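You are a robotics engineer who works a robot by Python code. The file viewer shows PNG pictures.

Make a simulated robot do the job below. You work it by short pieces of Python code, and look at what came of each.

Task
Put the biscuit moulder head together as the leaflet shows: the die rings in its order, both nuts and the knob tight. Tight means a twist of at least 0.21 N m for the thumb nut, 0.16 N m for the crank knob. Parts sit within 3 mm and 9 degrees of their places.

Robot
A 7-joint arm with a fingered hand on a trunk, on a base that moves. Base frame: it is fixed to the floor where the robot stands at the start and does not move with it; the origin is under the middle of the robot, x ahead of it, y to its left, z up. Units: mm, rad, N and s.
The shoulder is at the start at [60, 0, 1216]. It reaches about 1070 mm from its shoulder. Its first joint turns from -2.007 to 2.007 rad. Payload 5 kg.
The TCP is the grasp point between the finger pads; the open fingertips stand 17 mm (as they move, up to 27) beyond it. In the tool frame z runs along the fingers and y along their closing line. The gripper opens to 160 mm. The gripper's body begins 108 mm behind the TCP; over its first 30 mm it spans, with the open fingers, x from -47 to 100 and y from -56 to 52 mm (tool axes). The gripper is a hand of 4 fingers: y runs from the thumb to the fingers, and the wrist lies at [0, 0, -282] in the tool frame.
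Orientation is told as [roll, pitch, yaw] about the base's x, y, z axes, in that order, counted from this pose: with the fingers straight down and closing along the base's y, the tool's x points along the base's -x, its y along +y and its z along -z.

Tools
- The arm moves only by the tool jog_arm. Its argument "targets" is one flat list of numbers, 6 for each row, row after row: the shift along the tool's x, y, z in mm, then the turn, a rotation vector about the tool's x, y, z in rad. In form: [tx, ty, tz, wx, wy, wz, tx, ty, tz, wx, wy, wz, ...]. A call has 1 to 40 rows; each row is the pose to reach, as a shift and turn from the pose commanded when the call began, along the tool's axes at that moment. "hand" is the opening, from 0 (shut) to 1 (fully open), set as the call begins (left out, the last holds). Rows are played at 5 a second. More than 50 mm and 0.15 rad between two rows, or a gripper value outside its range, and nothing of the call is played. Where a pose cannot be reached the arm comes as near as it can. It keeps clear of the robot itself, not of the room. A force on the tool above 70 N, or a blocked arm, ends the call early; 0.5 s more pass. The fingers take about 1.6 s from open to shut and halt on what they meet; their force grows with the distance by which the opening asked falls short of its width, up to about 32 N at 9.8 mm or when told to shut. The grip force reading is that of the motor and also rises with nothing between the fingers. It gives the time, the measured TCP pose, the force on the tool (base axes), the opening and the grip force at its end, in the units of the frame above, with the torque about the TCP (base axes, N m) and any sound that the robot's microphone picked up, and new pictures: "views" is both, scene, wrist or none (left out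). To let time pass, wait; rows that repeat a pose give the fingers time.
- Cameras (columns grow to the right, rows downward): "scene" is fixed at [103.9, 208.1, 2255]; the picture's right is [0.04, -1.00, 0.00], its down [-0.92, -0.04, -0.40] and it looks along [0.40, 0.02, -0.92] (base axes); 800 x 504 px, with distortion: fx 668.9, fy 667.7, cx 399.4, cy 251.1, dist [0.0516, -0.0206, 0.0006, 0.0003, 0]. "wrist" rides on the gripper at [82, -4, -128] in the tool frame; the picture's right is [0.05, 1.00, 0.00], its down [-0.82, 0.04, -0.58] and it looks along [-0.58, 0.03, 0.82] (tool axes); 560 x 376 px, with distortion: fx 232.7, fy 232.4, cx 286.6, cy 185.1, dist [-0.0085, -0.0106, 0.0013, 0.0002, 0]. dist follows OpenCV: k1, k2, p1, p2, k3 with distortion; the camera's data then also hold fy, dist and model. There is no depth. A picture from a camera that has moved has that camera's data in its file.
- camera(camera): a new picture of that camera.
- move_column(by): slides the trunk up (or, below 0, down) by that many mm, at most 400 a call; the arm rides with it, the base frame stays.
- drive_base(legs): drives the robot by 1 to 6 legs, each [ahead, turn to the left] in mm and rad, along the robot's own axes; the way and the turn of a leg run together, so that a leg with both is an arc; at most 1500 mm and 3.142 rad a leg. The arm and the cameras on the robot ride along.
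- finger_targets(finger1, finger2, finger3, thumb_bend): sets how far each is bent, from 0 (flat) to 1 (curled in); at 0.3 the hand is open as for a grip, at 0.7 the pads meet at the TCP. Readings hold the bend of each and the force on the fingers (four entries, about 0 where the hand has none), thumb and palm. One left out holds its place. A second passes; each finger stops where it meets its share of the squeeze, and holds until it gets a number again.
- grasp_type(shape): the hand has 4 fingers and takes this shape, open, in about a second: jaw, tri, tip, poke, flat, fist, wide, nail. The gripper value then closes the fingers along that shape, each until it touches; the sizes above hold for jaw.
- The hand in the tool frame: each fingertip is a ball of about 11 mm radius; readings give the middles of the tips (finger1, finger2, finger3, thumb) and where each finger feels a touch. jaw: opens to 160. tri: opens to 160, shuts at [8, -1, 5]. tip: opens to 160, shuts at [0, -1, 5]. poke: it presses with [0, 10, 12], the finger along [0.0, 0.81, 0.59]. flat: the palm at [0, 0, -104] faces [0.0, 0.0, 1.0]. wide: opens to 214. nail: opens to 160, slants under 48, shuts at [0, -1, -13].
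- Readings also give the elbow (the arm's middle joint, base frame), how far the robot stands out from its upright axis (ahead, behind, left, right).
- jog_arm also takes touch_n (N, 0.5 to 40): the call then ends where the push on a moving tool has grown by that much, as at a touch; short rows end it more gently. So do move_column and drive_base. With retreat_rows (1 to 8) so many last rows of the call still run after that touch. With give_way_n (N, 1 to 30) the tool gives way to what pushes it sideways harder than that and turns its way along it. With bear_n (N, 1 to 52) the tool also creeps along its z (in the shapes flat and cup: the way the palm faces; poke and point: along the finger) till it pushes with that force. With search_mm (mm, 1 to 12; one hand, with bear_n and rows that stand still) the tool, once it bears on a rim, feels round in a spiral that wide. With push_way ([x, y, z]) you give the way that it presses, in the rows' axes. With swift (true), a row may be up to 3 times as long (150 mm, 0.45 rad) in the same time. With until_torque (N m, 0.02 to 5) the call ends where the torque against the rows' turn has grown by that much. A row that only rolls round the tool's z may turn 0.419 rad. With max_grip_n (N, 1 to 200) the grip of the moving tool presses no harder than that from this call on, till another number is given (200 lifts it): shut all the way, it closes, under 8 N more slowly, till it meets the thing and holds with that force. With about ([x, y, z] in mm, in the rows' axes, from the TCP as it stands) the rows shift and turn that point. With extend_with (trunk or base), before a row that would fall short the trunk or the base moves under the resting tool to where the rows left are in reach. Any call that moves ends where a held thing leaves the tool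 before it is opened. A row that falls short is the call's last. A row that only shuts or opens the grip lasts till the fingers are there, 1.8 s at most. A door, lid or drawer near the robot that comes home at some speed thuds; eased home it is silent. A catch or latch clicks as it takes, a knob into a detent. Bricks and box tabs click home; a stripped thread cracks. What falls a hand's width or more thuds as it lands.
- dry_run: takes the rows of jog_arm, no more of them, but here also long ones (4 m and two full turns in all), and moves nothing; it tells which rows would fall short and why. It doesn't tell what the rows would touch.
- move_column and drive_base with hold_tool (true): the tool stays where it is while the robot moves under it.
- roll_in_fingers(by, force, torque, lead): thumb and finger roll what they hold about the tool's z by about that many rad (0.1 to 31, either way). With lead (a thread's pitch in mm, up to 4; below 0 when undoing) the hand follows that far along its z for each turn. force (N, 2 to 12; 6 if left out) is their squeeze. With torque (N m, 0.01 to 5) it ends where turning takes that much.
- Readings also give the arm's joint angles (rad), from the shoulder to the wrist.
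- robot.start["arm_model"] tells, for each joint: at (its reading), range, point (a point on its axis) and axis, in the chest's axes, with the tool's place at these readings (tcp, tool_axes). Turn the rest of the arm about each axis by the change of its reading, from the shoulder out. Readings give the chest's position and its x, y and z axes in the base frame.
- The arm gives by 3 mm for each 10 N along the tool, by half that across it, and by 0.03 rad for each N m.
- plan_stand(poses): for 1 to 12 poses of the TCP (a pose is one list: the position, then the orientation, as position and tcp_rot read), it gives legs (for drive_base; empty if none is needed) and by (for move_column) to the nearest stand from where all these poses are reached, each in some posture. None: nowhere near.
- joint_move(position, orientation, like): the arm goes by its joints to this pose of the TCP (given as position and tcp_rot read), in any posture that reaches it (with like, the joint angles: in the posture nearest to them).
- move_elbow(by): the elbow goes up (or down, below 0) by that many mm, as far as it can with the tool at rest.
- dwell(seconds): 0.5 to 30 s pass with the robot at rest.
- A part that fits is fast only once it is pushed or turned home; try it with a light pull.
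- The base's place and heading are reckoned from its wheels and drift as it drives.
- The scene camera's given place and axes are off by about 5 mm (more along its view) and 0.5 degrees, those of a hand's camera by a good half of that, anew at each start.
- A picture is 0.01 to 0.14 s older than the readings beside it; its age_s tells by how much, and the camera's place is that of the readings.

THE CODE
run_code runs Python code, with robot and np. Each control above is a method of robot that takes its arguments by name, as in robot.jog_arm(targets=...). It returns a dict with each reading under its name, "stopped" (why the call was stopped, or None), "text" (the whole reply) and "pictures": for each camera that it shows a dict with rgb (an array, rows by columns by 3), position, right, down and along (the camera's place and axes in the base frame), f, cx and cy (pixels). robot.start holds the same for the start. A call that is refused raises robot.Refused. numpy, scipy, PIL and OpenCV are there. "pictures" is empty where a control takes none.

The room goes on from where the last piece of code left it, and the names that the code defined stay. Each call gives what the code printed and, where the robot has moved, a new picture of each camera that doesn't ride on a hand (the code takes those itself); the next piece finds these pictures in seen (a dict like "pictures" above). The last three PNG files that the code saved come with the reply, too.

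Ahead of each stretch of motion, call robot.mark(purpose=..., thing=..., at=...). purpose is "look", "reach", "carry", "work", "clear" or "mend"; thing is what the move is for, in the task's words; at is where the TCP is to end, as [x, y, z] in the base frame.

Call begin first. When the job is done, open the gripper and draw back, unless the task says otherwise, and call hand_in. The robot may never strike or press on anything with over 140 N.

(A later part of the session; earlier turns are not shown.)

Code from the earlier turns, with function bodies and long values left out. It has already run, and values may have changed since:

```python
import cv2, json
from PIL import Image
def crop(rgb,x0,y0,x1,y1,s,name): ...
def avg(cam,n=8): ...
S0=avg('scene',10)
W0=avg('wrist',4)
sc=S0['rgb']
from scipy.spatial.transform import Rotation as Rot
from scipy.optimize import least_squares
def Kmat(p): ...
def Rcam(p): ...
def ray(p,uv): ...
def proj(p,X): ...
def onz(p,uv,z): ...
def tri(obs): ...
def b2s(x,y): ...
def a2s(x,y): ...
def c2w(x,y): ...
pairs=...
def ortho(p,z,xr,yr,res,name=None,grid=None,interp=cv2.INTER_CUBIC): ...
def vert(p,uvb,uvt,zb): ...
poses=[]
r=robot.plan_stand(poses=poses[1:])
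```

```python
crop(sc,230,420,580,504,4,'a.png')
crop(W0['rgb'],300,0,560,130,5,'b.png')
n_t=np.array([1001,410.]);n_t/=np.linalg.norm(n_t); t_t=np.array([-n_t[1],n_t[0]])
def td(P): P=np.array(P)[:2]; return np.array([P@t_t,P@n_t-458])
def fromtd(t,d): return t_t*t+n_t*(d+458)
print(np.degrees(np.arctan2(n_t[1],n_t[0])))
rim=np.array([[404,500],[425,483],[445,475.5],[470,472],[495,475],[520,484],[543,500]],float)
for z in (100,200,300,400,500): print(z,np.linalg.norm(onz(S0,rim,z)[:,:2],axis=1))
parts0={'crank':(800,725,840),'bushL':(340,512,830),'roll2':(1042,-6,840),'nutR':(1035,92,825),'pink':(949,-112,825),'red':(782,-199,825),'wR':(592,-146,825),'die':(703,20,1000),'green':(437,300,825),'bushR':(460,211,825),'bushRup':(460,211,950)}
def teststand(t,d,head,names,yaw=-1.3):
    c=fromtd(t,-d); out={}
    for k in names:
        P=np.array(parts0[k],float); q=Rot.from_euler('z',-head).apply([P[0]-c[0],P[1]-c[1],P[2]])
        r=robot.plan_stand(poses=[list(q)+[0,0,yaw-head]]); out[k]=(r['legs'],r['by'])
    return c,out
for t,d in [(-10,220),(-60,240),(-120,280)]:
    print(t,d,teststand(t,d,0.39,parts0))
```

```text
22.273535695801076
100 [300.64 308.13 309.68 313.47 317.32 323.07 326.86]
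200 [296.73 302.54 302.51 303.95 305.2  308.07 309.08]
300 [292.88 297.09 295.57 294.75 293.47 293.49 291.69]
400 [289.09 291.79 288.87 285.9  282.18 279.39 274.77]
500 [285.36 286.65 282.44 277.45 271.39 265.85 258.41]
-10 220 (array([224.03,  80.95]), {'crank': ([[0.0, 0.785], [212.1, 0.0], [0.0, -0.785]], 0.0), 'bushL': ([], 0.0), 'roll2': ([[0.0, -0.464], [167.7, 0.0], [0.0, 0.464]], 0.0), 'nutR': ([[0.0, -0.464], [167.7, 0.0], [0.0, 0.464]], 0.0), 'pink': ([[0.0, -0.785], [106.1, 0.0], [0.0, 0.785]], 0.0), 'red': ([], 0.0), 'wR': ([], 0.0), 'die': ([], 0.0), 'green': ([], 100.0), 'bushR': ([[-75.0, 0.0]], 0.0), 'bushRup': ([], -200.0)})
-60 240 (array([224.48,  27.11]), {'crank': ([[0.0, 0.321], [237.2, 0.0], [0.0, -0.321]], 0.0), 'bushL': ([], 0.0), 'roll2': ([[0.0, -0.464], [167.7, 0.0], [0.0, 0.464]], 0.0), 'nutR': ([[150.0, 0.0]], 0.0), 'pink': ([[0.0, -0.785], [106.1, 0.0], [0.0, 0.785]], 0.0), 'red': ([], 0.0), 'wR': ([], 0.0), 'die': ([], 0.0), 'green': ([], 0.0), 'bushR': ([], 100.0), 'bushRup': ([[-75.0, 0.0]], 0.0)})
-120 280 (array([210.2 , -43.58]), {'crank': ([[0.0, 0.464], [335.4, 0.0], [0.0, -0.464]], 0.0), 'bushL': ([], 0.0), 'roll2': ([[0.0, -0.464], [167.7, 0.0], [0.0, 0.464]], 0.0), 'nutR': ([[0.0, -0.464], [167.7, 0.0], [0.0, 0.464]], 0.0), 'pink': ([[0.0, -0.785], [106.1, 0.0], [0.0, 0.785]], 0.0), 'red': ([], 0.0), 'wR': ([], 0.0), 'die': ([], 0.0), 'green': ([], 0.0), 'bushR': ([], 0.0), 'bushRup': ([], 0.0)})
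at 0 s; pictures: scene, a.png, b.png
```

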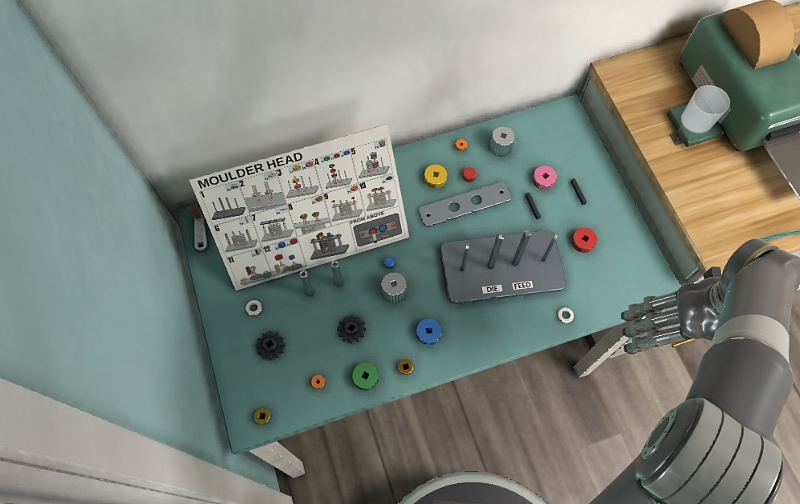

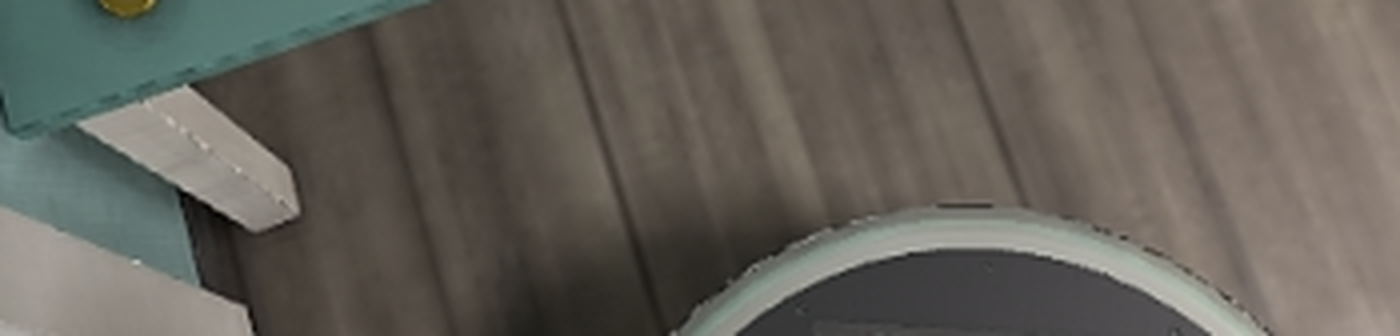

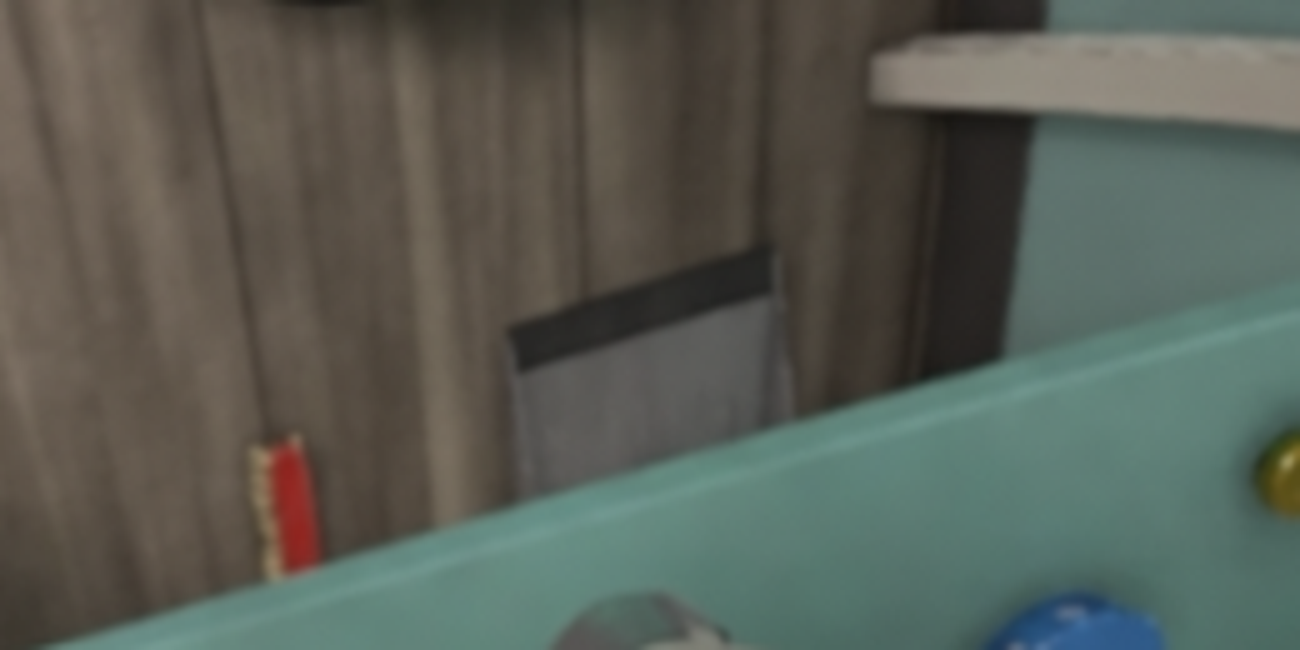

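```python
R0=np.diag([-1.,1,-1])
def Rof(rpy): return Rot.from_euler('xyz',rpy).as_matrix()@R0
def rpyof(R): return Rot.from_matrix(R@R0).as_euler('xyz')
def Ryaw(deg): return Rof([0,0,np.radians(deg)])
cmdP=np.array(robot.start['position']); cmdR=Rof(robot.start['tcp_rot'])
def rowto(P,R,P0=None,R00=None):
    P0=cmdP if P0 is None else P0; R00=cmdR if R00 is None else R00
    return list(R00.T@(np.array(P,float)-P0))+list(Rot.from_matrix(R00.T@R).as_rotvec())
for x in (760,780,800,820,840,860):
    r=robot.dry_run(targets=rowto([x,0,825],Ryaw(-80))); print(x,r['text'])
for x in (200,240,280,320):
  for z in (825,950):
    r=robot.dry_run(targets=rowto([450,0,z],Ryaw(-80))+rowto([x,0,z],Ryaw(-80))); print(x,z,r['text'])
print(r.keys())
```

```text
760 every row is in reach
fingertips at the last pose, as now bent (base frame): [[842.0, 46.0, 819.0], [847.0, 16.0, 819.0], [852.0, -14.0, 819.0], [668.0, -16.0, 822.0]]
780 every row is in reach
fingertips at the last pose, as now bent (base frame): [[862.0, 46.0, 819.0], [867.0, 16.0, 819.0], [872.0, -14.0, 819.0], [688.0, -16.0, 822.0]]
800 every row is in reach
fingertips at the last pose, as now bent (base frame): [[882.0, 46.0, 819.0], [887.0, 16.0, 819.0], [892.0, -14.0, 819.0], [708.0, -16.0, 822.0]]
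820 every row is in reach
fingertips at the last pose, as now bent (base frame): [[902.0, 45.0, 819.0], [907.0, 16.0, 819.0], [912.0, -14.0, 819.0], [728.0, -16.0, 822.0]]
840 would fall short: row 1 (row 1: the arm is stretched; short by 3.0 mm and 0.0 rad; another posture of the arm reaches the last pose; with extend_with the robot looks for a place from which the rows are in reach)
fingertips at the last pose, as now bent (base frame): [[922.0, 45.0, 819.0], [927.0, 16.0, 819.0], [932.0, -14.0, 819.0], [748.0, -16.0, 822.0]]
860 would fall short: row 1 (row 1: the arm is stretched; short by 29.0 mm and 0.07 rad; no clear posture reaches the last pose from here; it does with the base 100.0 mm ahead and 0.0 to the left; it does with the tool turned by [0.087, -0.524, 0.0] rad about the base axes; with extend_with the robot looks for a place from which the rows are in reach)
fingertips at the last pose, as now bent (base frame): [[942.0, 45.0, 819.0], [947.0, 16.0, 819.0], [952.0, -14.0, 819.0], [768.0, -16.0, 822.0]]
200 825 would fall short: row 2 (row 2: joint 4 at its end (1 is at the shoulder); short by 139.0 mm and 0.0 rad; no clear posture reaches the last pose from here; it does with the base -100.0 mm ahead and 0.0 to the left and the trunk moved by 150.0; it does with the tool turned by [-0.087, 0.524, 0.0] rad about the base axes; with extend_with the robot looks for a place from which the rows are in reach)
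fingertips at the last pose, as now bent (base frame): [[282.0, 46.0, 819.0], [287.0, 16.0, 819.0], [292.0, -13.0, 819.0], [108.0, -16.0, 822.0]]
200 950 would fall short: row 2 (row 2: joint 4 at its end (1 is at the shoulder); short by 158.0 mm and 0.0 rad; no clear posture reaches the last pose from here; it does with the base -100.0 mm ahead and 0.0 to the left and the trunk moved by -300.0; with extend_with the robot looks for a place from which the rows are in reach)
fingertips at the last pose, as now bent (base frame): [[282.0, 45.0, 944.0], [287.0, 16.0, 944.0], [293.0, -14.0, 944.0], [108.0, -16.0, 947.0]]
240 825 would fall short: row 2 (row 2: joint 4 at its end (1 is at the shoulder); short by 99.0 mm and 0.0 rad; the last pose is in reach with the trunk moved by 150.0 mm; with extend_with the robot looks for a place from which the rows are in reach)
fingertips at the last pose, as now bent (base frame): [[322.0, 46.0, 819.0], [327.0, 16.0, 819.0], [332.0, -13.0, 819.0], [148.0, -16.0, 822.0]]
240 950 would fall short: row 2 (row 2: joint 4 at its end (1 is at the shoulder); short by 118.0 mm and 0.0 rad; the last pose is in reach with the trunk moved by -250.0 mm; with extend_with the robot looks for a place from which the rows are in reach)
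fingertips at the last pose, as now bent (base frame): [[322.0, 45.0, 944.0], [327.0, 16.0, 944.0], [333.0, -14.0, 944.0], [148.0, -16.0, 947.0]]
280 825 would fall short: row 2 (row 2: joint 4 at its end (1 is at the shoulder); short by 59.0 mm and 0.0 rad; the last pose is in reach with the trunk moved by 100.0 mm; with extend_with the robot looks for a place from which the rows are in reach)
fingertips at the last pose, as now bent (base frame): [[362.0, 46.0, 819.0], [367.0, 16.0, 819.0], [372.0, -14.0, 819.0], [188.0, -16.0, 822.0]]
280 950 would fall short: row 2 (row 2: joint 4 at its end (1 is at the shoulder); short by 79.0 mm and 0.0 rad; the last pose is in reach with the trunk moved by -200.0 mm; with extend_with the robot looks for a place from which the rows are in reach)
fingertips at the last pose, as now bent (base frame): [[362.0, 45.0, 944.0], [367.0, 16.0, 944.0], [373.0, -14.0, 944.0], [188.0, -16.0, 947.0]]
320 825 would fall short: row 2 (row 2: joint 4 at its end (1 is at the shoulder); short by 19.0 mm and 0.0 rad; the last pose is in reach with the trunk moved by 50.0 mm; with extend_with the robot looks for a place from which the rows are in reach)
fingertips at the last pose, as now bent (base frame): [[402.0, 46.0, 819.0], [407.0, 16.0, 819.0], [412.0, -14.0, 819.0], [228.0, -16.0, 822.0]]
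320 950 would fall short: row 2 (row 2: joint 4 at its end (1 is at the shoulder); short by 39.0 mm and 0.0 rad; the last pose is in reach with the trunk moved by -150.0 mm; with extend_with the robot looks for a place from which the rows are in reach)
fingertips at the last pose, as now bent (base frame): [[402.0, 45.0, 944.0], [407.0, 16.0, 944.0], [413.0, -14.0, 944.0], [228.0, -16.0, 947.0]]
dict_keys(['stopped', 'text', 'would fall short', 'fingertips at the last pose, as now bent (base frame)', 'pictures'])
at 0 s; pictures: scene
```

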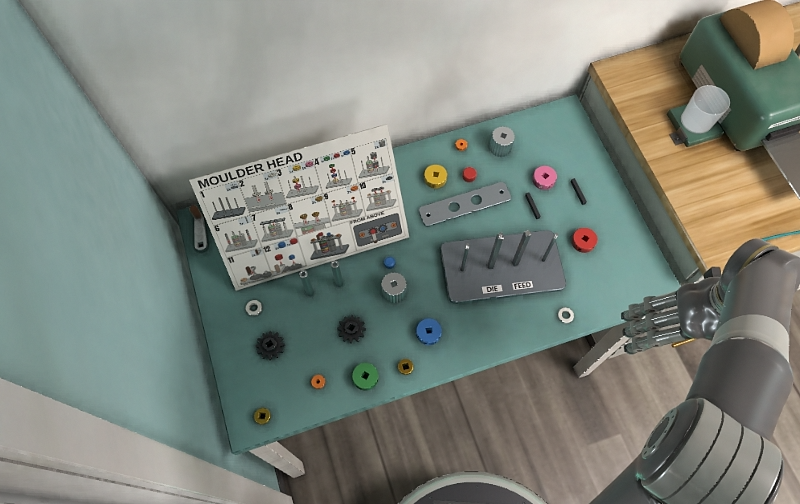

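```python
LOG=[]
def show(r,keys=('stopped','t','position','tcp_rot','wrist_force','moment','gripper_width','finger_force')):
    print({k:r.get(k) for k in keys})
robot.mark(purpose='reach',thing='washer',at=[716,-320,1093])
r=robot.drive_base(legs=[[125,-0.36],[125,0.36]])
print(r['text'])
S1=avg('scene',4); W1=avg('wrist',6)
print({k:v for k,v in S1.items() if k!='rgb'}); print({k:v for k,v in W1.items() if k!='rgb'})
crop(W1['rgb'],0,0,560,376,2.5,'c.png')
```

```text
t: 2.9
position: [707.8, -315.8, 1092.9]
tcp_rot: [0.0, -0.001, 0.005]
wrist_force: [0.1, -0.5, 1.2]
moment: [0.01, 0.01, -0.03]
gripper_width: 160.1
finger_force: 0.1
shape: jaw
bend: [0.3, 0.3, 0.3, 0.3]
finger forces: [0.0, 0.1, 0.0, 0.0, 0.0, 0.0]
fingertips: [[29.9, 90.6, 6.1], [-0.4, 89.4, 5.6], [-30.0, 90.3, 5.4], [-0.5, -92.3, 3.7]]
joint angles: [0.567, 0.3, -0.028, 1.895, -0.288, 1.107, -2.47]
elbow: [421.8, -124.5, 1573.9]
trunk travel left (down, up): [-825.0, 165.0]
robot x, y, heading: [235.4, -47.7, 0.01]
stands out: [538.0, 302.0, 345.0, 383.0]
chest position: [235.9, -43.1, 1215.4]
chest axes: [[1.0, 0.0054, -0.0005], [-0.0054, 1.0, -0.0001], [0.0005, 0.0001, 1.0]]
0.627762668851663
3.9512218607549574
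{'position': array([ 103.9,  208.1, 2255. ]), 'right': array([ 0.04, -1.  ,  0.  ]), 'down': array([-0.92, -0.04, -0.4 ]), 'along': array([ 0.4 ,  0.02, -0.92]), 'f': 668.9, 'cx': 399.4, 'cy': 251.1, 'fy': 667.7, 'dist': array([ 0.05, -0.02,  0.  ,  0.  ,  0.  ]), 'model': 'radial', 'age_s': 0.024}
{'position': array([ 626.1, -321. , 1221.4]), 'right': array([-0.06,  1.  , -0.  ]), 'down': array([0.81, 0.05, 0.58]), 'along': array([ 0.58,  0.03, -0.82]), 'f': 232.7, 'cx': 286.6, 'cy': 185.1, 'fy': 232.4, 'dist': array([-0.01, -0.01,  0.  ,  0.  ,  0.  ]), 'model': 'radial', 'age_s': 0.022}
at 3 s; pictures: scene, c.png
```

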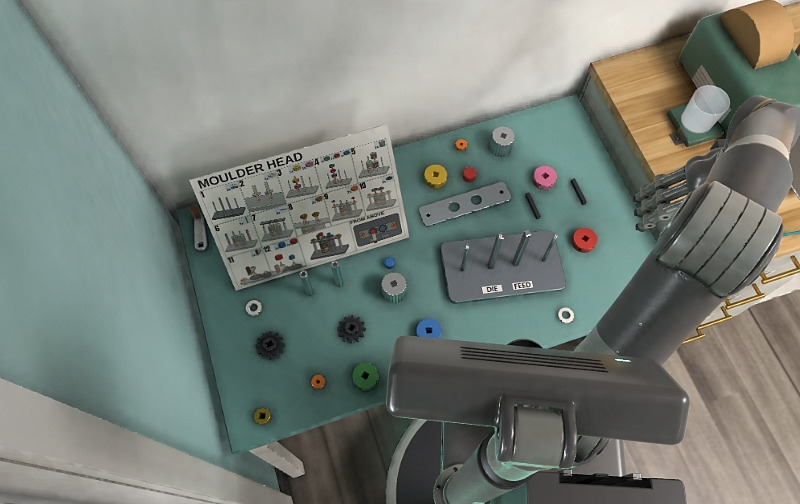

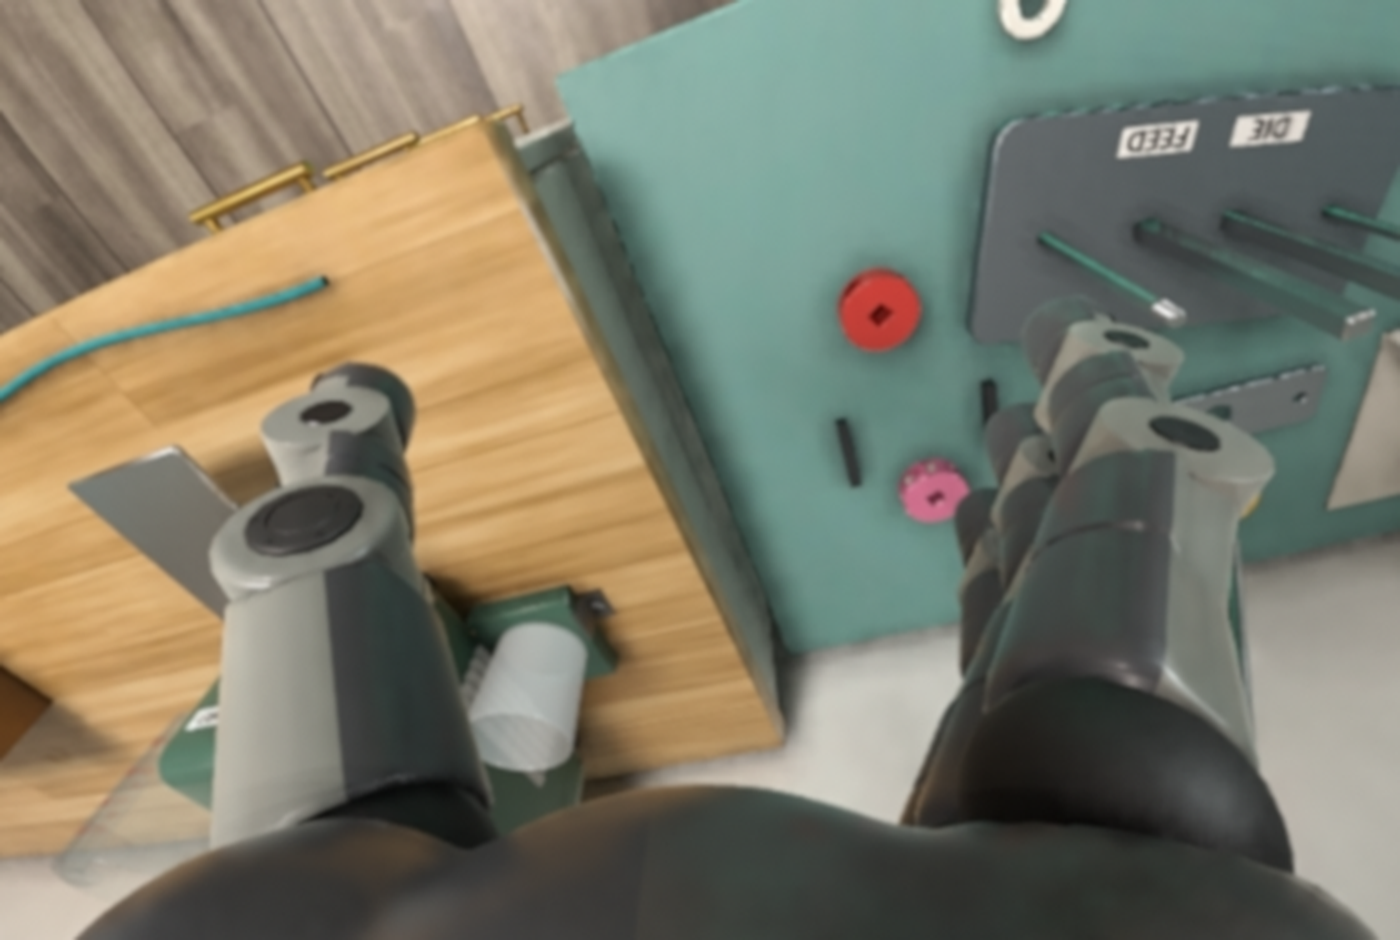

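```python
from scipy.spatial.transform import Slerp
ST={'r':r}
def upd(r):
    ST['r']=r; LOG.append({k:v for k,v in r.items() if k not in('pictures',)})
    return r
def cur():
    r=ST['r']; return np.array(r['position'],float),Rof(r['tcp_rot'])
def yawnow(): return np.degrees(ST['r']['tcp_rot'][2])
def extra(r):
    ks={'t','position','tcp_rot','wrist_force','moment','gripper_width','finger_force','shape','bend','finger forces','fingertips','joint angles','elbow','trunk travel left (down, up)','robot x, y, heading','stands out','chest position','chest axes'}
    return [l for l in r['text'].split('\n') if l.split(':')[0] not in ks]
def brief(r,tips=False):
    print('t',r['t'],'P',r['position'],'rpy',np.round(np.degrees(r['tcp_rot']),1),'F',r['wrist_force'],'M',r['moment'],'w',r['gripper_width'],'gf',r['finger_force'],'q',np.round(r['joint angles'],2),'chestz',r['chest position'][2],extra(r))
    if tips: print('   tips',r['fingertips'],'ff',r['finger forces'],'bend',r['bend'])
def blend(pts,rad):
    pts=[np.array(p,float) for p in pts]; out=[pts[0]]; idx=[0]
    for i in range(1,len(pts)-1):
        a,b,c=pts[i-1],pts[i],pts[i+1]; la=np.linalg.norm(b-a); lc=np.linalg.norm(c-b)
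        if la<1e-6 or lc<1e-6: out.append(b); idx.append(len(out)-1); continue
        rr=rad[i-1] if np.ndim(rad) else rad
        p0=b+(a-b)/la*min(rr,la*(0.5 if i>1 else 0.9)); p2=b+(c-b)/lc*min(rr,lc*(0.5 if i<len(pts)-2 else 0.9))
        for k,s in enumerate(np.linspace(0,1,11)):
            out.append((1-s)**2*p0+2*s*(1-s)*b+s*s*p2)
            if k==5: idx.append(len(out)-1)
    out.append(pts[-1]); idx.append(len(out)-1)
    return np.array(out),idx
def plan(wps,rad=40,v=44,w=0.135,ease=True,start=None):
    # wps: list of (P,R); returns poses
    P0,Rc=cur() if start is None else start
    pts=[P0]+[np.array(a,float) for a,b in wps]; Rs=[Rc]+[b for a,b in wps]
    poly,idx=blend(pts,rad)
    s=np.r_[0,np.cumsum(np.linalg.norm(np.diff(poly,axis=0),axis=1)+1e-6)]
    sl=Slerp(s[idx],Rot.from_matrix(np.array(Rs)))
    ss=np.unique(np.r_[np.linspace(0,s[-1],600),s[idx]]); ss=np.clip(ss,0,s[-1])
    PP=np.c_[[np.interp(ss,s,poly[:,k]) for k in range(3)]].T; RR=sl(ss)
    dp=np.linalg.norm(np.diff(PP,axis=0),axis=1); da=(RR[:-1].inv()*RR[1:]).magnitude()
    tau=np.r_[0,np.cumsum(np.maximum(dp/v,da/w)+1e-9)]
    T=tau[-1]
    if ease:
        n=max(int(np.ceil(T+1.6)),2); wts=np.ones(n); 
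        if n>=4: wts[0]=.45; wts[-1]=.3; wts[-2]=.7
        elif n>=2: wts[-1]=.5
    else: n=max(int(np.ceil(T)),1); wts=np.ones(n)
    tt=np.cumsum(wts)/wts.sum()*T
    sq=np.clip(np.interp(tt,tau,ss),0,s[-1])
    return [(np.array([np.interp(x,s,poly[:,k]) for k in range(3)]),sl([x])[0].as_matrix()) for x in sq]
def rows_of(poses,start=None):
    P0,Rc=cur() if start is None else start
    out=[]
    for P,R in poses: out+= [float(x) for x in rowto(P,R,P0,Rc)]
    return out
def go(wps,rad=40,v=44,w=0.135,dry=False,quiet=False,tips=False,**kw):
    poses=plan(wps,rad,v,w); rows=rows_of(poses)
    assert len(poses)<=40,len(poses)
    d=robot.dry_run(targets=rows)
    if dry or 'every row is in reach' not in d['text']:
        print(len(poses),'rows',d['text'])
        if dry: return d
        if 'extend_with' not in kw: raise Exception('not in reach')
    r=upd(robot.jog_arm(targets=rows,**kw))
    if not quiet: brief(r,tips)
    return r
PICS=[]
def snap(n=6,name=None,s=2.5):
    ps=[robot.camera(camera='wrist')['pictures']['wrist'] for i in range(n)]
    p=dict(ps[-1]); a=np.mean([q['rgb'].astype(np.float32) for q in ps],0)
    p['f32']=a; p['rgb']=np.clip(a+.5,0,255).astype(np.uint8); p['r']={k:v for k,v in ST['r'].items() if k not in ('pictures',)}
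    p['spread']=np.ptp([q['position'] for q in ps],axis=0)
    PICS.append(p)
    if name: crop(p['rgb'],0,0,560,376,s,name)
    return p
W0['r']=robot.start; W1['r']=r
robot.mark(purpose='reach',thing='washer',at=[597,-149,900])
r=upd(robot.grasp_type(shape='nail')); brief(r,True)
r=go([((620,-175,1030),Ryaw(0)),((595,-149,915),Ryaw(0))],hand=46/160,tips=True)
p=snap(8,'c.png'); print(p['position'],p['spread'])
```

```text
t 3.8 P [706.1, -315.5, 1093.8] rpy [ 0.  -0.1  0.3] F [-0.1, -0.3, 0.2] M [0.05, 0.03, -0.02] w 160.1 gf 0.0 q [ 0.57  0.3  -0.03  1.9  -0.29  1.11 -2.47] chestz 1215.9 []
   tips [[30.3, 123.8, -14.4], [-0.4, 89.4, 5.6], [-30.3, 123.8, -14.1], [0.1, -92.8, 3.8]] ff [0.0, 0.0, 0.0, 0.0, 0.1, 0.1] bend [0.01, 0.3, 0.01, 0.28]
t 6.0 P [595.2, -149.3, 915.5] rpy [ 0.  -0.1  0.2] F [-0.4, 0.1, -0.1] M [-0.01, 0.01, -0.01] w 50.9 gf 0.0 q [ 0.38  0.36  0.04  2.51 -0.13  0.32 -1.95] chestz 1216.0 ["joints allow a turn about the tool's z of: [6.283, -1.92]"]
   tips [[30.0, 124.6, -14.6], [-0.1, 32.3, -12.5], [-30.0, 125.2, -15.2], [-0.1, -35.5, -10.1]] ff [0.0, 0.0, 0.1, 0.0, 0.0, 0.1] bend [0.01, 0.64, 0.01, 0.94]
[ 513.  -153.5 1042.3] [0. 0. 0.]
at 6 s; pictures: scene, c.png
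```

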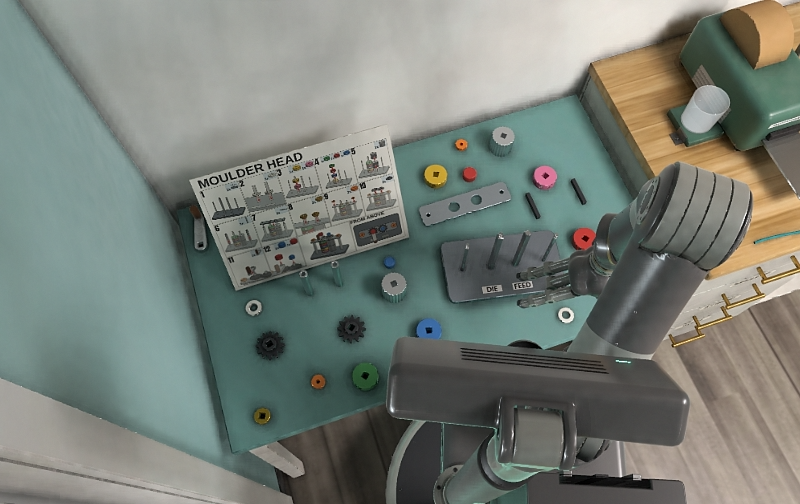

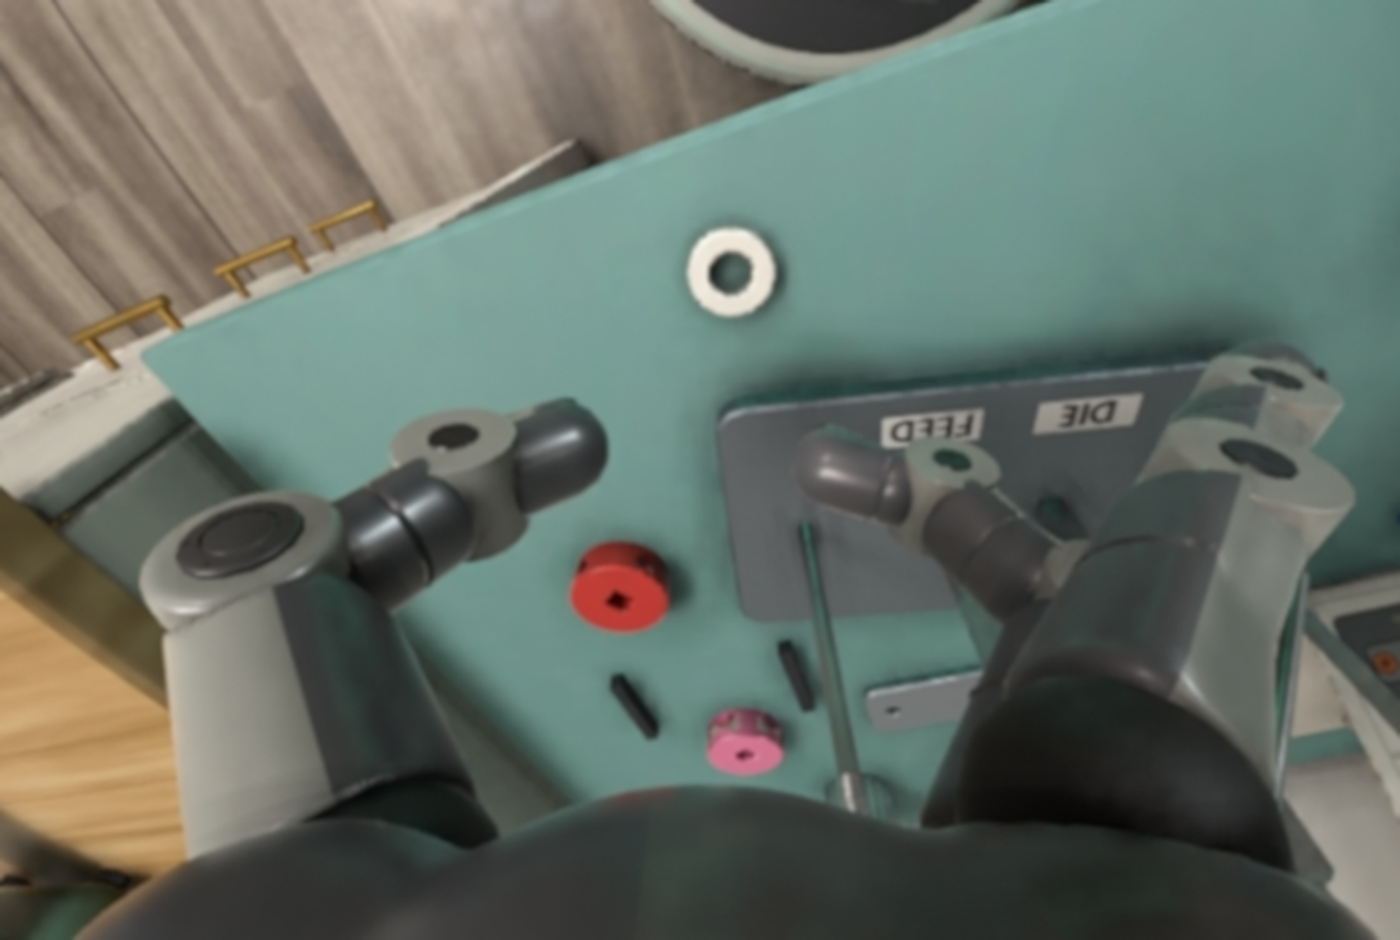

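```python
from scipy.ndimage import map_coordinates, gaussian_filter
def img(p): return p['f32'] if 'f32' in p else p['rgb'].astype(np.float32)
def samp(p,uv,order=3):
    if 'spl' not in p:
        from scipy.ndimage import spline_filter
        p['spl']=[spline_filter(img(p)[...,c].astype(float),3) for c in range(3)]
    return np.stack([map_coordinates(p['spl'][c],[uv[...,1],uv[...,0]],order=3,prefilter=False,mode='nearest') for c in range(3)],-1)
def edges(p,X,T,rng=2.5,wv=None):
    # X model pts, T tangents; returns edge uv, normal, strength
    uv=proj(p,X); t=proj(p,X+T*0.1)-uv; t/=np.linalg.norm(t,axis=1)[:,None]; n=np.c_[t[:,1],-t[:,0]]
    s=np.arange(-rng-.5,rng+.51,0.1)
    pr=sum(samp(p,uv[:,None]+n[:,None]*s[None,:,None]+t[:,None]*o) for o in(-.5,0,.5))/3
    g=pr[:,10:]-pr[:,:-10]; g=np.linalg.norm(g,axis=2) if wv is None else np.abs(g@np.array(wv,float))
    sm=s[5:-5]; k=g.argmax(1); ok=(k>0)&(k<len(sm)-1)
    H,W_=p['rgb'].shape[:2]; ok&=(uv[:,0]>2)&(uv[:,0]<W_-3)&(uv[:,1]>2)&(uv[:,1]<H-3)
    return uv+n*sm[k][:,None],n,g.max(1)*ok
def circ(c,r,n=48,a0=0,a1=360):
    a=np.radians(np.linspace(a0,a1,n,endpoint=False)); return np.array(c)+r*np.c_[np.cos(a),np.sin(a),0*a],np.c_[-np.sin(a),np.cos(a),0*a]
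def rect(c,a,b,ang,n=7,fr=0.7):
    X=[];T=[];s=np.linspace(-fr,fr,n)
    for (px,py,tx,ty) in ((1,0,0,1),(0,1,-1,0),(-1,0,0,-1),(0,-1,1,0)):
        X+= [[(px+tx*k)*a/2,(py+ty*k)*b/2,0] for k in s]; T+=[[tx,ty,0]]*n
    R=Rot.from_euler('z',ang,degrees=True); return np.array(c)+R.apply(X),R.apply(np.array(T,float))
def overlay(p,curves,name=None,s=8,pad=14,box=None,pts=None,gain=1,gamma=1):
    uvs=[proj(p,c) for c in curves]; 
    if box is None:
        a=np.vstack(uvs); box=[int(a[:,0].min()-pad),int(a[:,1].min()-pad),int(a[:,0].max()+pad),int(a[:,1].max()+pad)]
    x0,y0,x1,y1=box
    M=np.array([[1/s,0,x0+.5/s-.5],[0,1/s,y0+.5/s-.5]])
    im=cv2.warpAffine(img(p),M,(int((x1-x0)*s),int((y1-y0)*s)),flags=cv2.INTER_CUBIC|cv2.WARP_INVERSE_MAP)
    im=(np.clip(im*gain/255,0,1)**gamma*255).astype(np.uint8).copy()
    cols=[(255,0,0),(0,0,255),(255,0,255),(255,140,0),(0,200,0),(0,255,255)]
    for i,u in enumerate(uvs):
        for q in np.atleast_2d(u): cv2.circle(im,(int((q[0]-x0+.5)*s),int((q[1]-y0+.5)*s)),1 if len(np.atleast_2d(u))>3 else 3,cols[i%6],-1)
    if pts is not None:
        for q in pts: cv2.circle(im,(int((q[0]-x0+.5)*s),int((q[1]-y0+.5)*s)),1,(255,255,0),-1)
    if name: Image.fromarray(im).save(name)
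    return im
def tile(ims,name,cols=None):
    cols=cols or len(ims); h=max(i.shape[0] for i in ims); w=max(i.shape[1] for i in ims); rows=-(-len(ims)//cols)
    o=np.zeros((h*rows,w*cols,3),np.uint8)
    for k,i in enumerate(ims): o[k//cols*h:k//cols*h+i.shape[0],k%cols*w:k%cols*w+i.shape[1]]=i
    Image.fromarray(o).save(name)
def fit(p,model,x0,rng=(4,2.5,1.5),thr=12,wv=None,mask=None,ret=False):
    x=np.array(x0,float)
    for g in rng:
        X,T=model(x); e,n,st=edges(p,X,T,g,wv); ok=st>thr
        if mask is not None: ok&=mask(X)
        f=lambda y:((proj(p,model(y)[0])-e)*n).sum(1)[ok]
        s=least_squares(f,x,loss='soft_l1',f_scale=0.25); x=s.x
    if ret: return x,e,n,ok,np.median(np.abs(s.fun))
    return x,np.median(np.abs(s.fun)),ok.sum()
P0=PICS[0]
def c25(x,y): return np.array([(x+.5)/2.5-.5,(y+.5)/2.5-.5])
obs=[]
for q,uv in ((S0,b2s(880,1074)),(W0,c2w(698,300)),(P0,c25(731,272))):
    c=onz(q,uv,803); x,res,n=fit(q,lambda y:circ([y[0],y[1],803],y[2]),[c[0],c[1],18],rng=(2,1.5,1.5)); print(x,res,n); obs.append((q,proj(q,[x[0],x[1],803])))
print(tri(obs),tri(obs[1:]))
c=onz(P0,obs[-1][1],803); print(fit(P0,lambda y:circ([y[0],y[1],803],y[2]),[c[0],c[1],9],rng=(2,1.5,1.5)))
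for k,l in {'red':[(S0,b2s(977,692)),(W0,c2w(625,441)),(W1,c25(881,314)),(P0,c25(617,600))],'pink':[(S0,b2s(777,379)),(W0,c2w(672,528)),(W1,c25(936,498)),(P0,c25(744,755))],'postRbase':[(S0,b2s(766,801)),(W1,c25(1045,239)),(P0,c25(806,526))]}.items(): print(k,tri(l),tri(l[1:]))
overlay(P0,[circ(c,18)[0]],'a.png',14)
overlay(W1,[],'b.png',8,box=[400,60,560,150])
```

```text
[ 594.21 -147.15   17.67] 0.10052477579644056 48
[ 590.71 -146.07   17.92] 0.10211028249218297 48
[ 586.39 -143.65   17.88] 0.10946866937507799 48
(array([ 589.54, -145.56,  805.38]), [array([-0.35,  1.61]), array([0.64, 0.03]), array([-2.03,  3.69])]) (array([ 588.64, -144.87,  802.65]), [array([ 0.77, -0.99]), array([-1.34,  2.01])])
(array([ 586.3 , -143.74,    8.82]), np.float64(0.10639777685124079), np.int64(48))
red (array([ 775.9 , -196.92,  815.67]), [array([-1.06,  2.44]), array([0.45, 0.57]), array([-1.93,  1.24]), array([-0.24,  1.84])]) (array([ 772.69, -196.4 ,  816.45]), [array([ 0.85, -0.17]), array([-1.16, -0.29]), array([-0.05,  0.76])])
pink (array([ 943.51, -110.02,  813.74]), [array([-1.34,  2.08]), array([0.53, 0.7 ]), array([-1.85,  0.9 ]), array([-0.35,  0.85])]) (array([ 938.51, -110.16,  815.49]), [array([0.9 , 0.13]), array([-1.08, -0.36]), array([-0.17,  0.37])])
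postRbase (array([715.77, -96.3 , 816.08]), [array([-0.88,  2.33]), array([-1.13,  0.82]), array([-0.5 ,  3.39])]) (array([714.52, -94.19, 812.11]), [array([-0.72, -0.47]), array([0.85, 0.7 ])])
at 6 s; pictures: a.png, b.png
```

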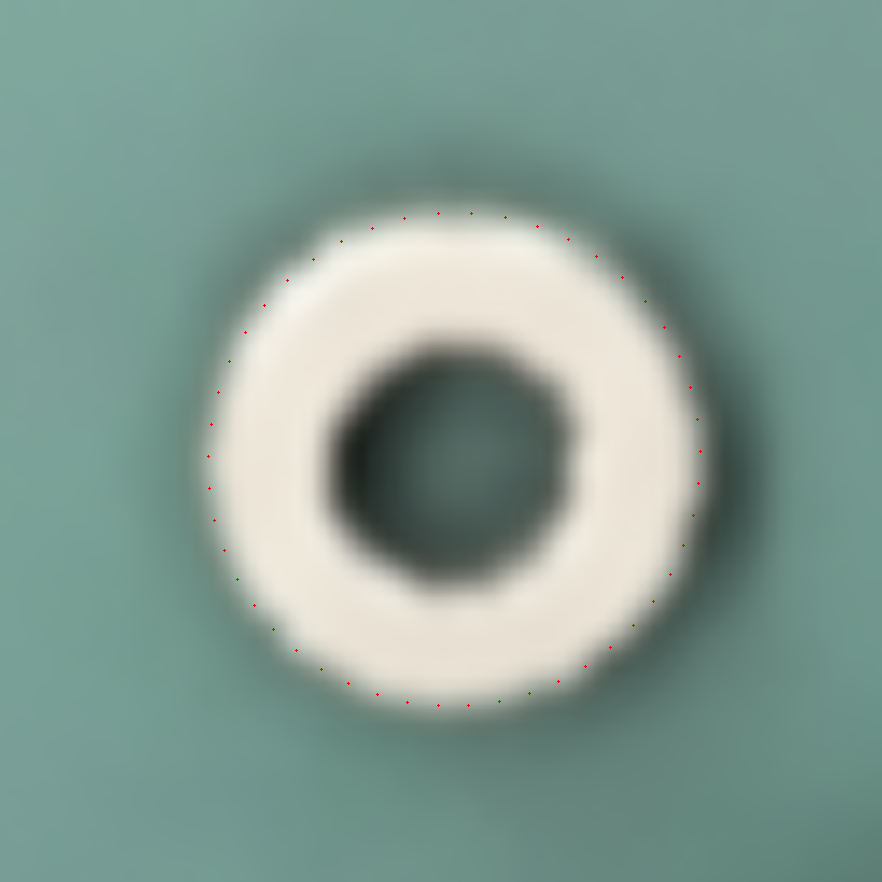

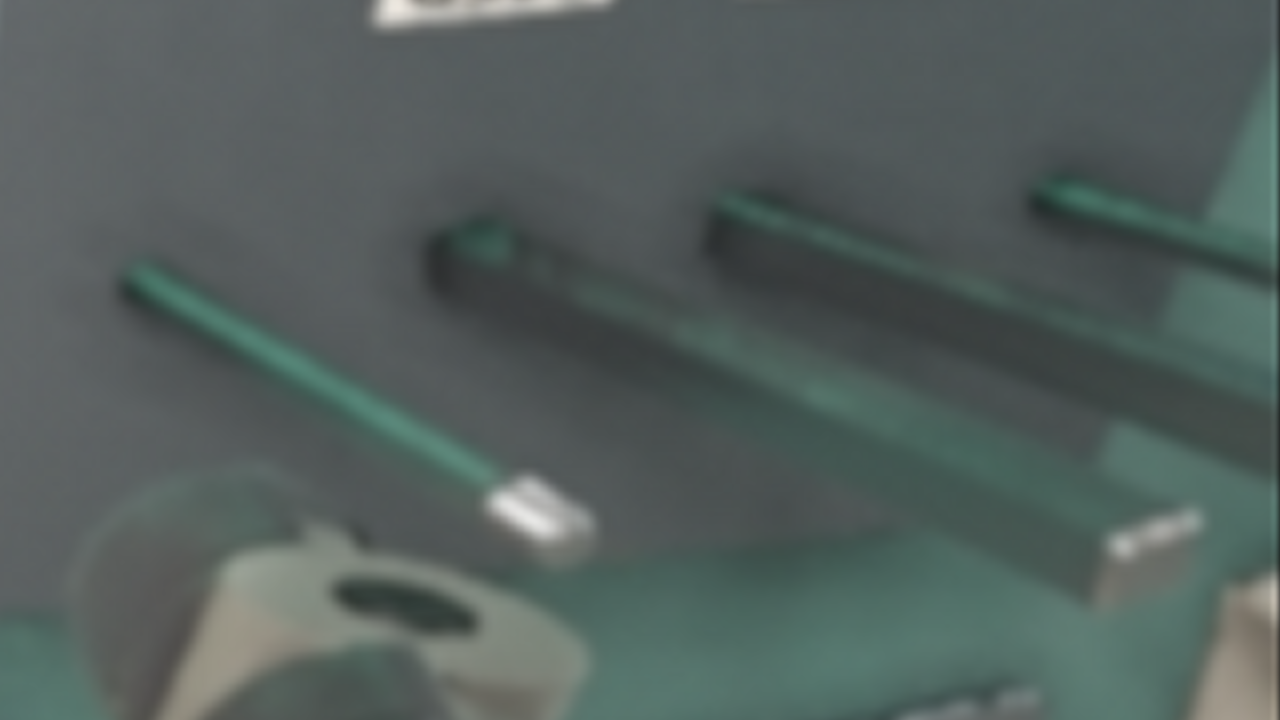

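```python
R=Ryaw(15); wc=np.array([586.3,-143.7,0])
tgt=wc+R@np.array([0,1.6,0]); tgt[2]=828
r=go([(tgt+[0,0,30],R),(tgt,R)],tips=True)
P1=snap(8,'c.png'); print(P1['position'])
for z in (798,801,804):
    c=np.array([586.3,-143.7,z]); x,res,n=fit(P1,lambda y:circ([y[0],y[1],z],y[2]),[c[0],c[1],18],rng=(8,4,2,1.5)); x2,res2,n2=fit(P1,lambda y:circ([y[0],y[1],z],y[2]),[x[0],x[1],9],rng=(4,2,1.5));x3=fit(P0,lambda y:circ([y[0],y[1],z],y[2]),[c[0],c[1],18])[0]; print(z,x,res,x2,x3)
overlay(P1,[circ([x[0],x[1],804],18)[0]],'a.png',8,pad=40)
```

```text
t 7.4 P [586.5, -143.2, 826.2] rpy [ 0.1  0.3 14.5] F [0.6, 0.8, 0.0] M [0.0, 0.02, -0.01] w 47.6 gf 0.0 q [ 0.34  0.65  0.    2.48 -0.2   0.02 -1.97] chestz 1216.0 ["joints allow a turn about the tool's z of: [6.283, -3.665]"]
   tips [[30.0, 124.6, -14.6], [0.0, 32.9, -12.0], [-30.0, 125.2, -15.2], [0.2, -35.9, -14.1]] ff [0.0, 0.0, 0.0, 0.0, 0.0, 0.0] bend [0.01, 0.63, 0.01, 0.46]
[ 508.  -168.7  953.7]
798 [ 589.12 -143.83   18.3 ] 0.11333565474807791 [ 589.27 -143.79    9.28] [ 587.93 -143.44   18.26]
801 [ 587.55 -144.31   17.95] 0.12214611038991376 [ 587.69 -144.27    9.11] [ 587.01 -143.56   18.03]
804 [ 586.   -144.78   17.61] 0.11935083501831115 [ 586.13 -144.76    8.92] [ 586.08 -143.68   17.81]
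at 7 s; pictures: scene, c.png, a.png
```

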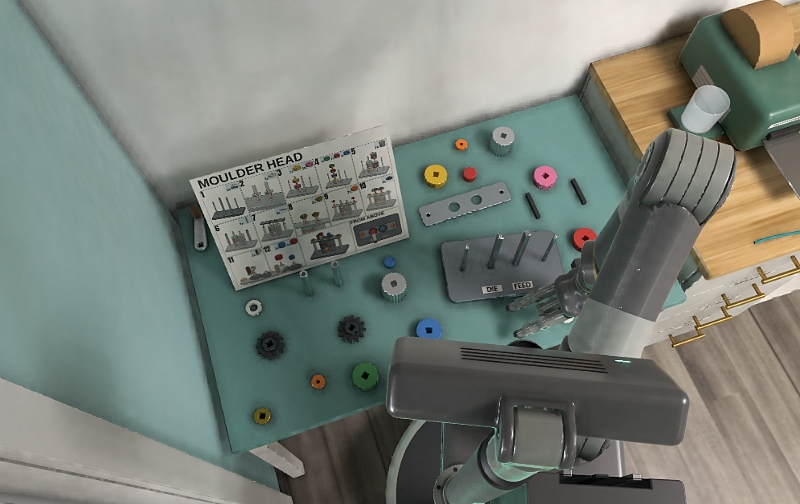

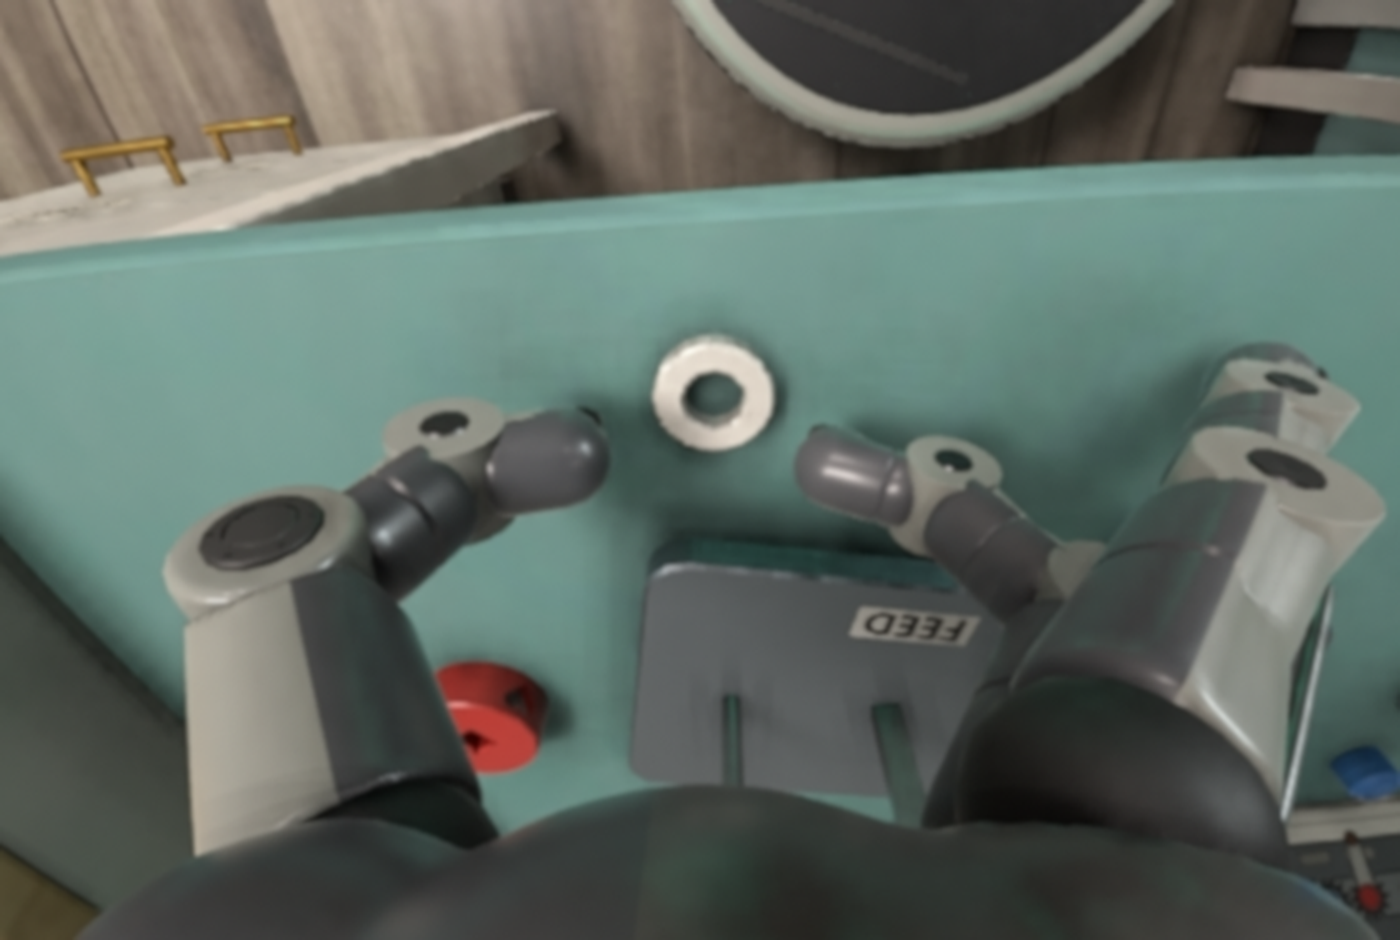

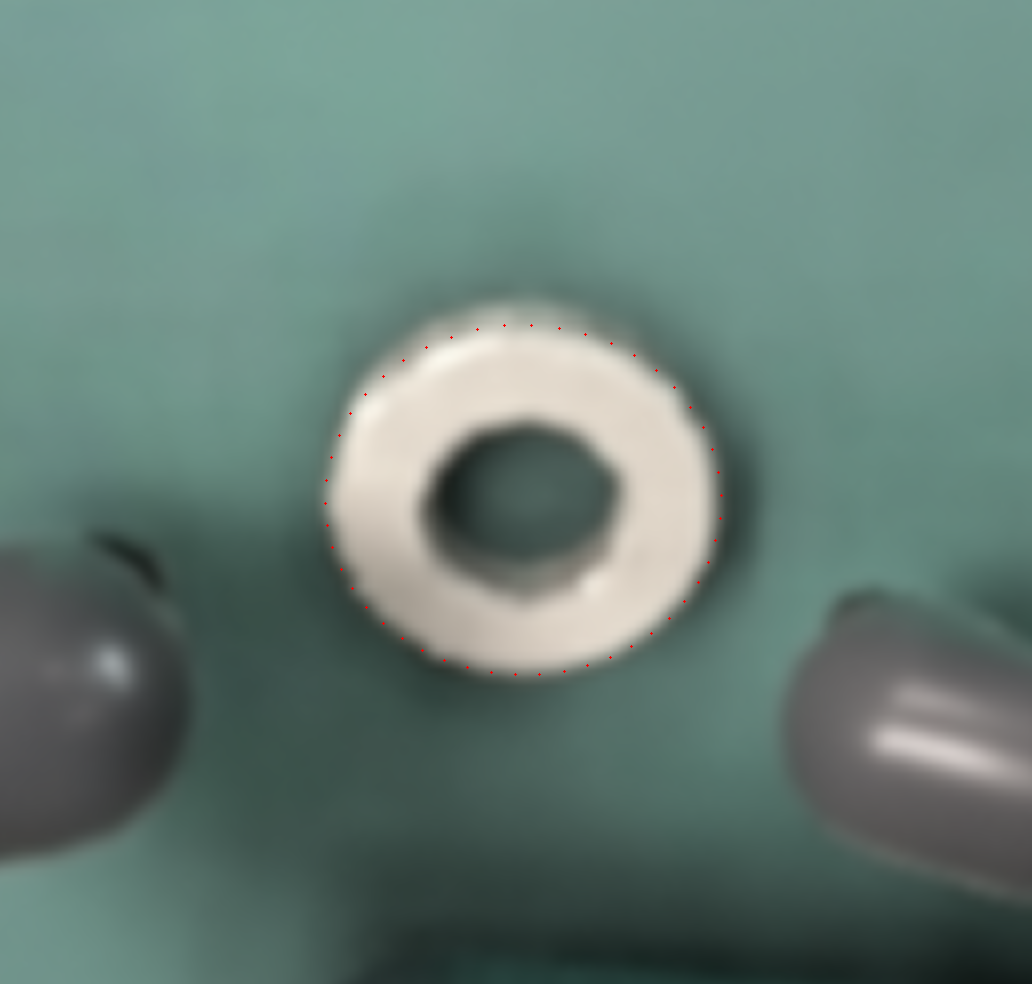

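```python
def toolpose(p):
    return np.array(p['r']['position'],float),Rof(p['r']['tcp_rot'])
def ballc(p,c,r=11):
    d=c-p['position']; L=np.linalg.norm(d); d/=L; u=np.cross(d,[0,0,1.]);u/=np.linalg.norm(u);v=np.cross(d,u)
    a=np.linspace(0,2*np.pi,40,endpoint=False); rr=r*np.sqrt(1-r*r/L/L)
    return c-d*r*r/L+rr*(np.cos(a)[:,None]*u+np.sin(a)[:,None]*v)
def tipsov(p,name,s=5):
    P,R=toolpose(p); return overlay(p,[ballc(p,P+R@np.array(t)) for t in (p['r']['fingertips'][1],p['r']['fingertips'][3])],name,s,pad=20)
tipsov(P1,'a.png',7)
for q in [W0,W1]+PICS:
    P,R=toolpose(q); print(R.T@(q['position']-P),np.degrees(Rot.from_matrix(R.T@Rcam(q)).as_euler('xyz')))
def down(dz,step=4,**kw):
    P,R=cur(); n=int(np.ceil(abs(dz)/step)); d=R.T@np.array([0,0,-1.]) if False else np.array([0,0,1.])
    rows=[]
    for i in range(1,n+1): rows+=list(d*dz*i/n)+[0,0,0]
    return upd(robot.jog_arm(targets=[float(x) for x in rows],**kw))
r=down(34,3,touch_n=3); brief(r,True)
P2=snap(6,'c.png')
```

```text
[  83.47   -4.73 -127.78] [-35.25   0.1   87.04]
[  81.6    -4.79 -128.58] [-35.23  -0.01  87.01]
[  82.09   -3.87 -126.88] [-35.24   0.08  87.08]
[  83.15   -4.78 -127.01] [-35.26   0.04  86.89]
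t 10.4 P [586.0, -142.1, 798.8] rpy [ 0.   0.3 14.5] F [0.5, -0.3, 0.7] M [0.04, 0.02, -0.02] w 48.0 gf 0.2 q [ 0.32  0.74 -0.01  2.45 -0.19 -0.05 -1.94] chestz 1215.9 ['touch: [-, [-5.7, 28.1, -0.3], -, -]', "joints allow a turn about the tool's z of: [6.283, -3.316]", "stopped in row 12: the force on the tool changed by as much as was asked; the commanded pose now lies on the row's line, as far along as the tool got"]
   tips [[30.0, 124.6, -14.6], [0.0, 32.9, -12.0], [-30.0, 125.2, -15.2], [0.1, -35.4, -14.2]] ff [0.0, 0.4, 0.0, 0.1, 0.0, 0.0] bend [0.01, 0.63, 0.01, 0.46]
at 10 s; pictures: scene, a.png, c.png
```

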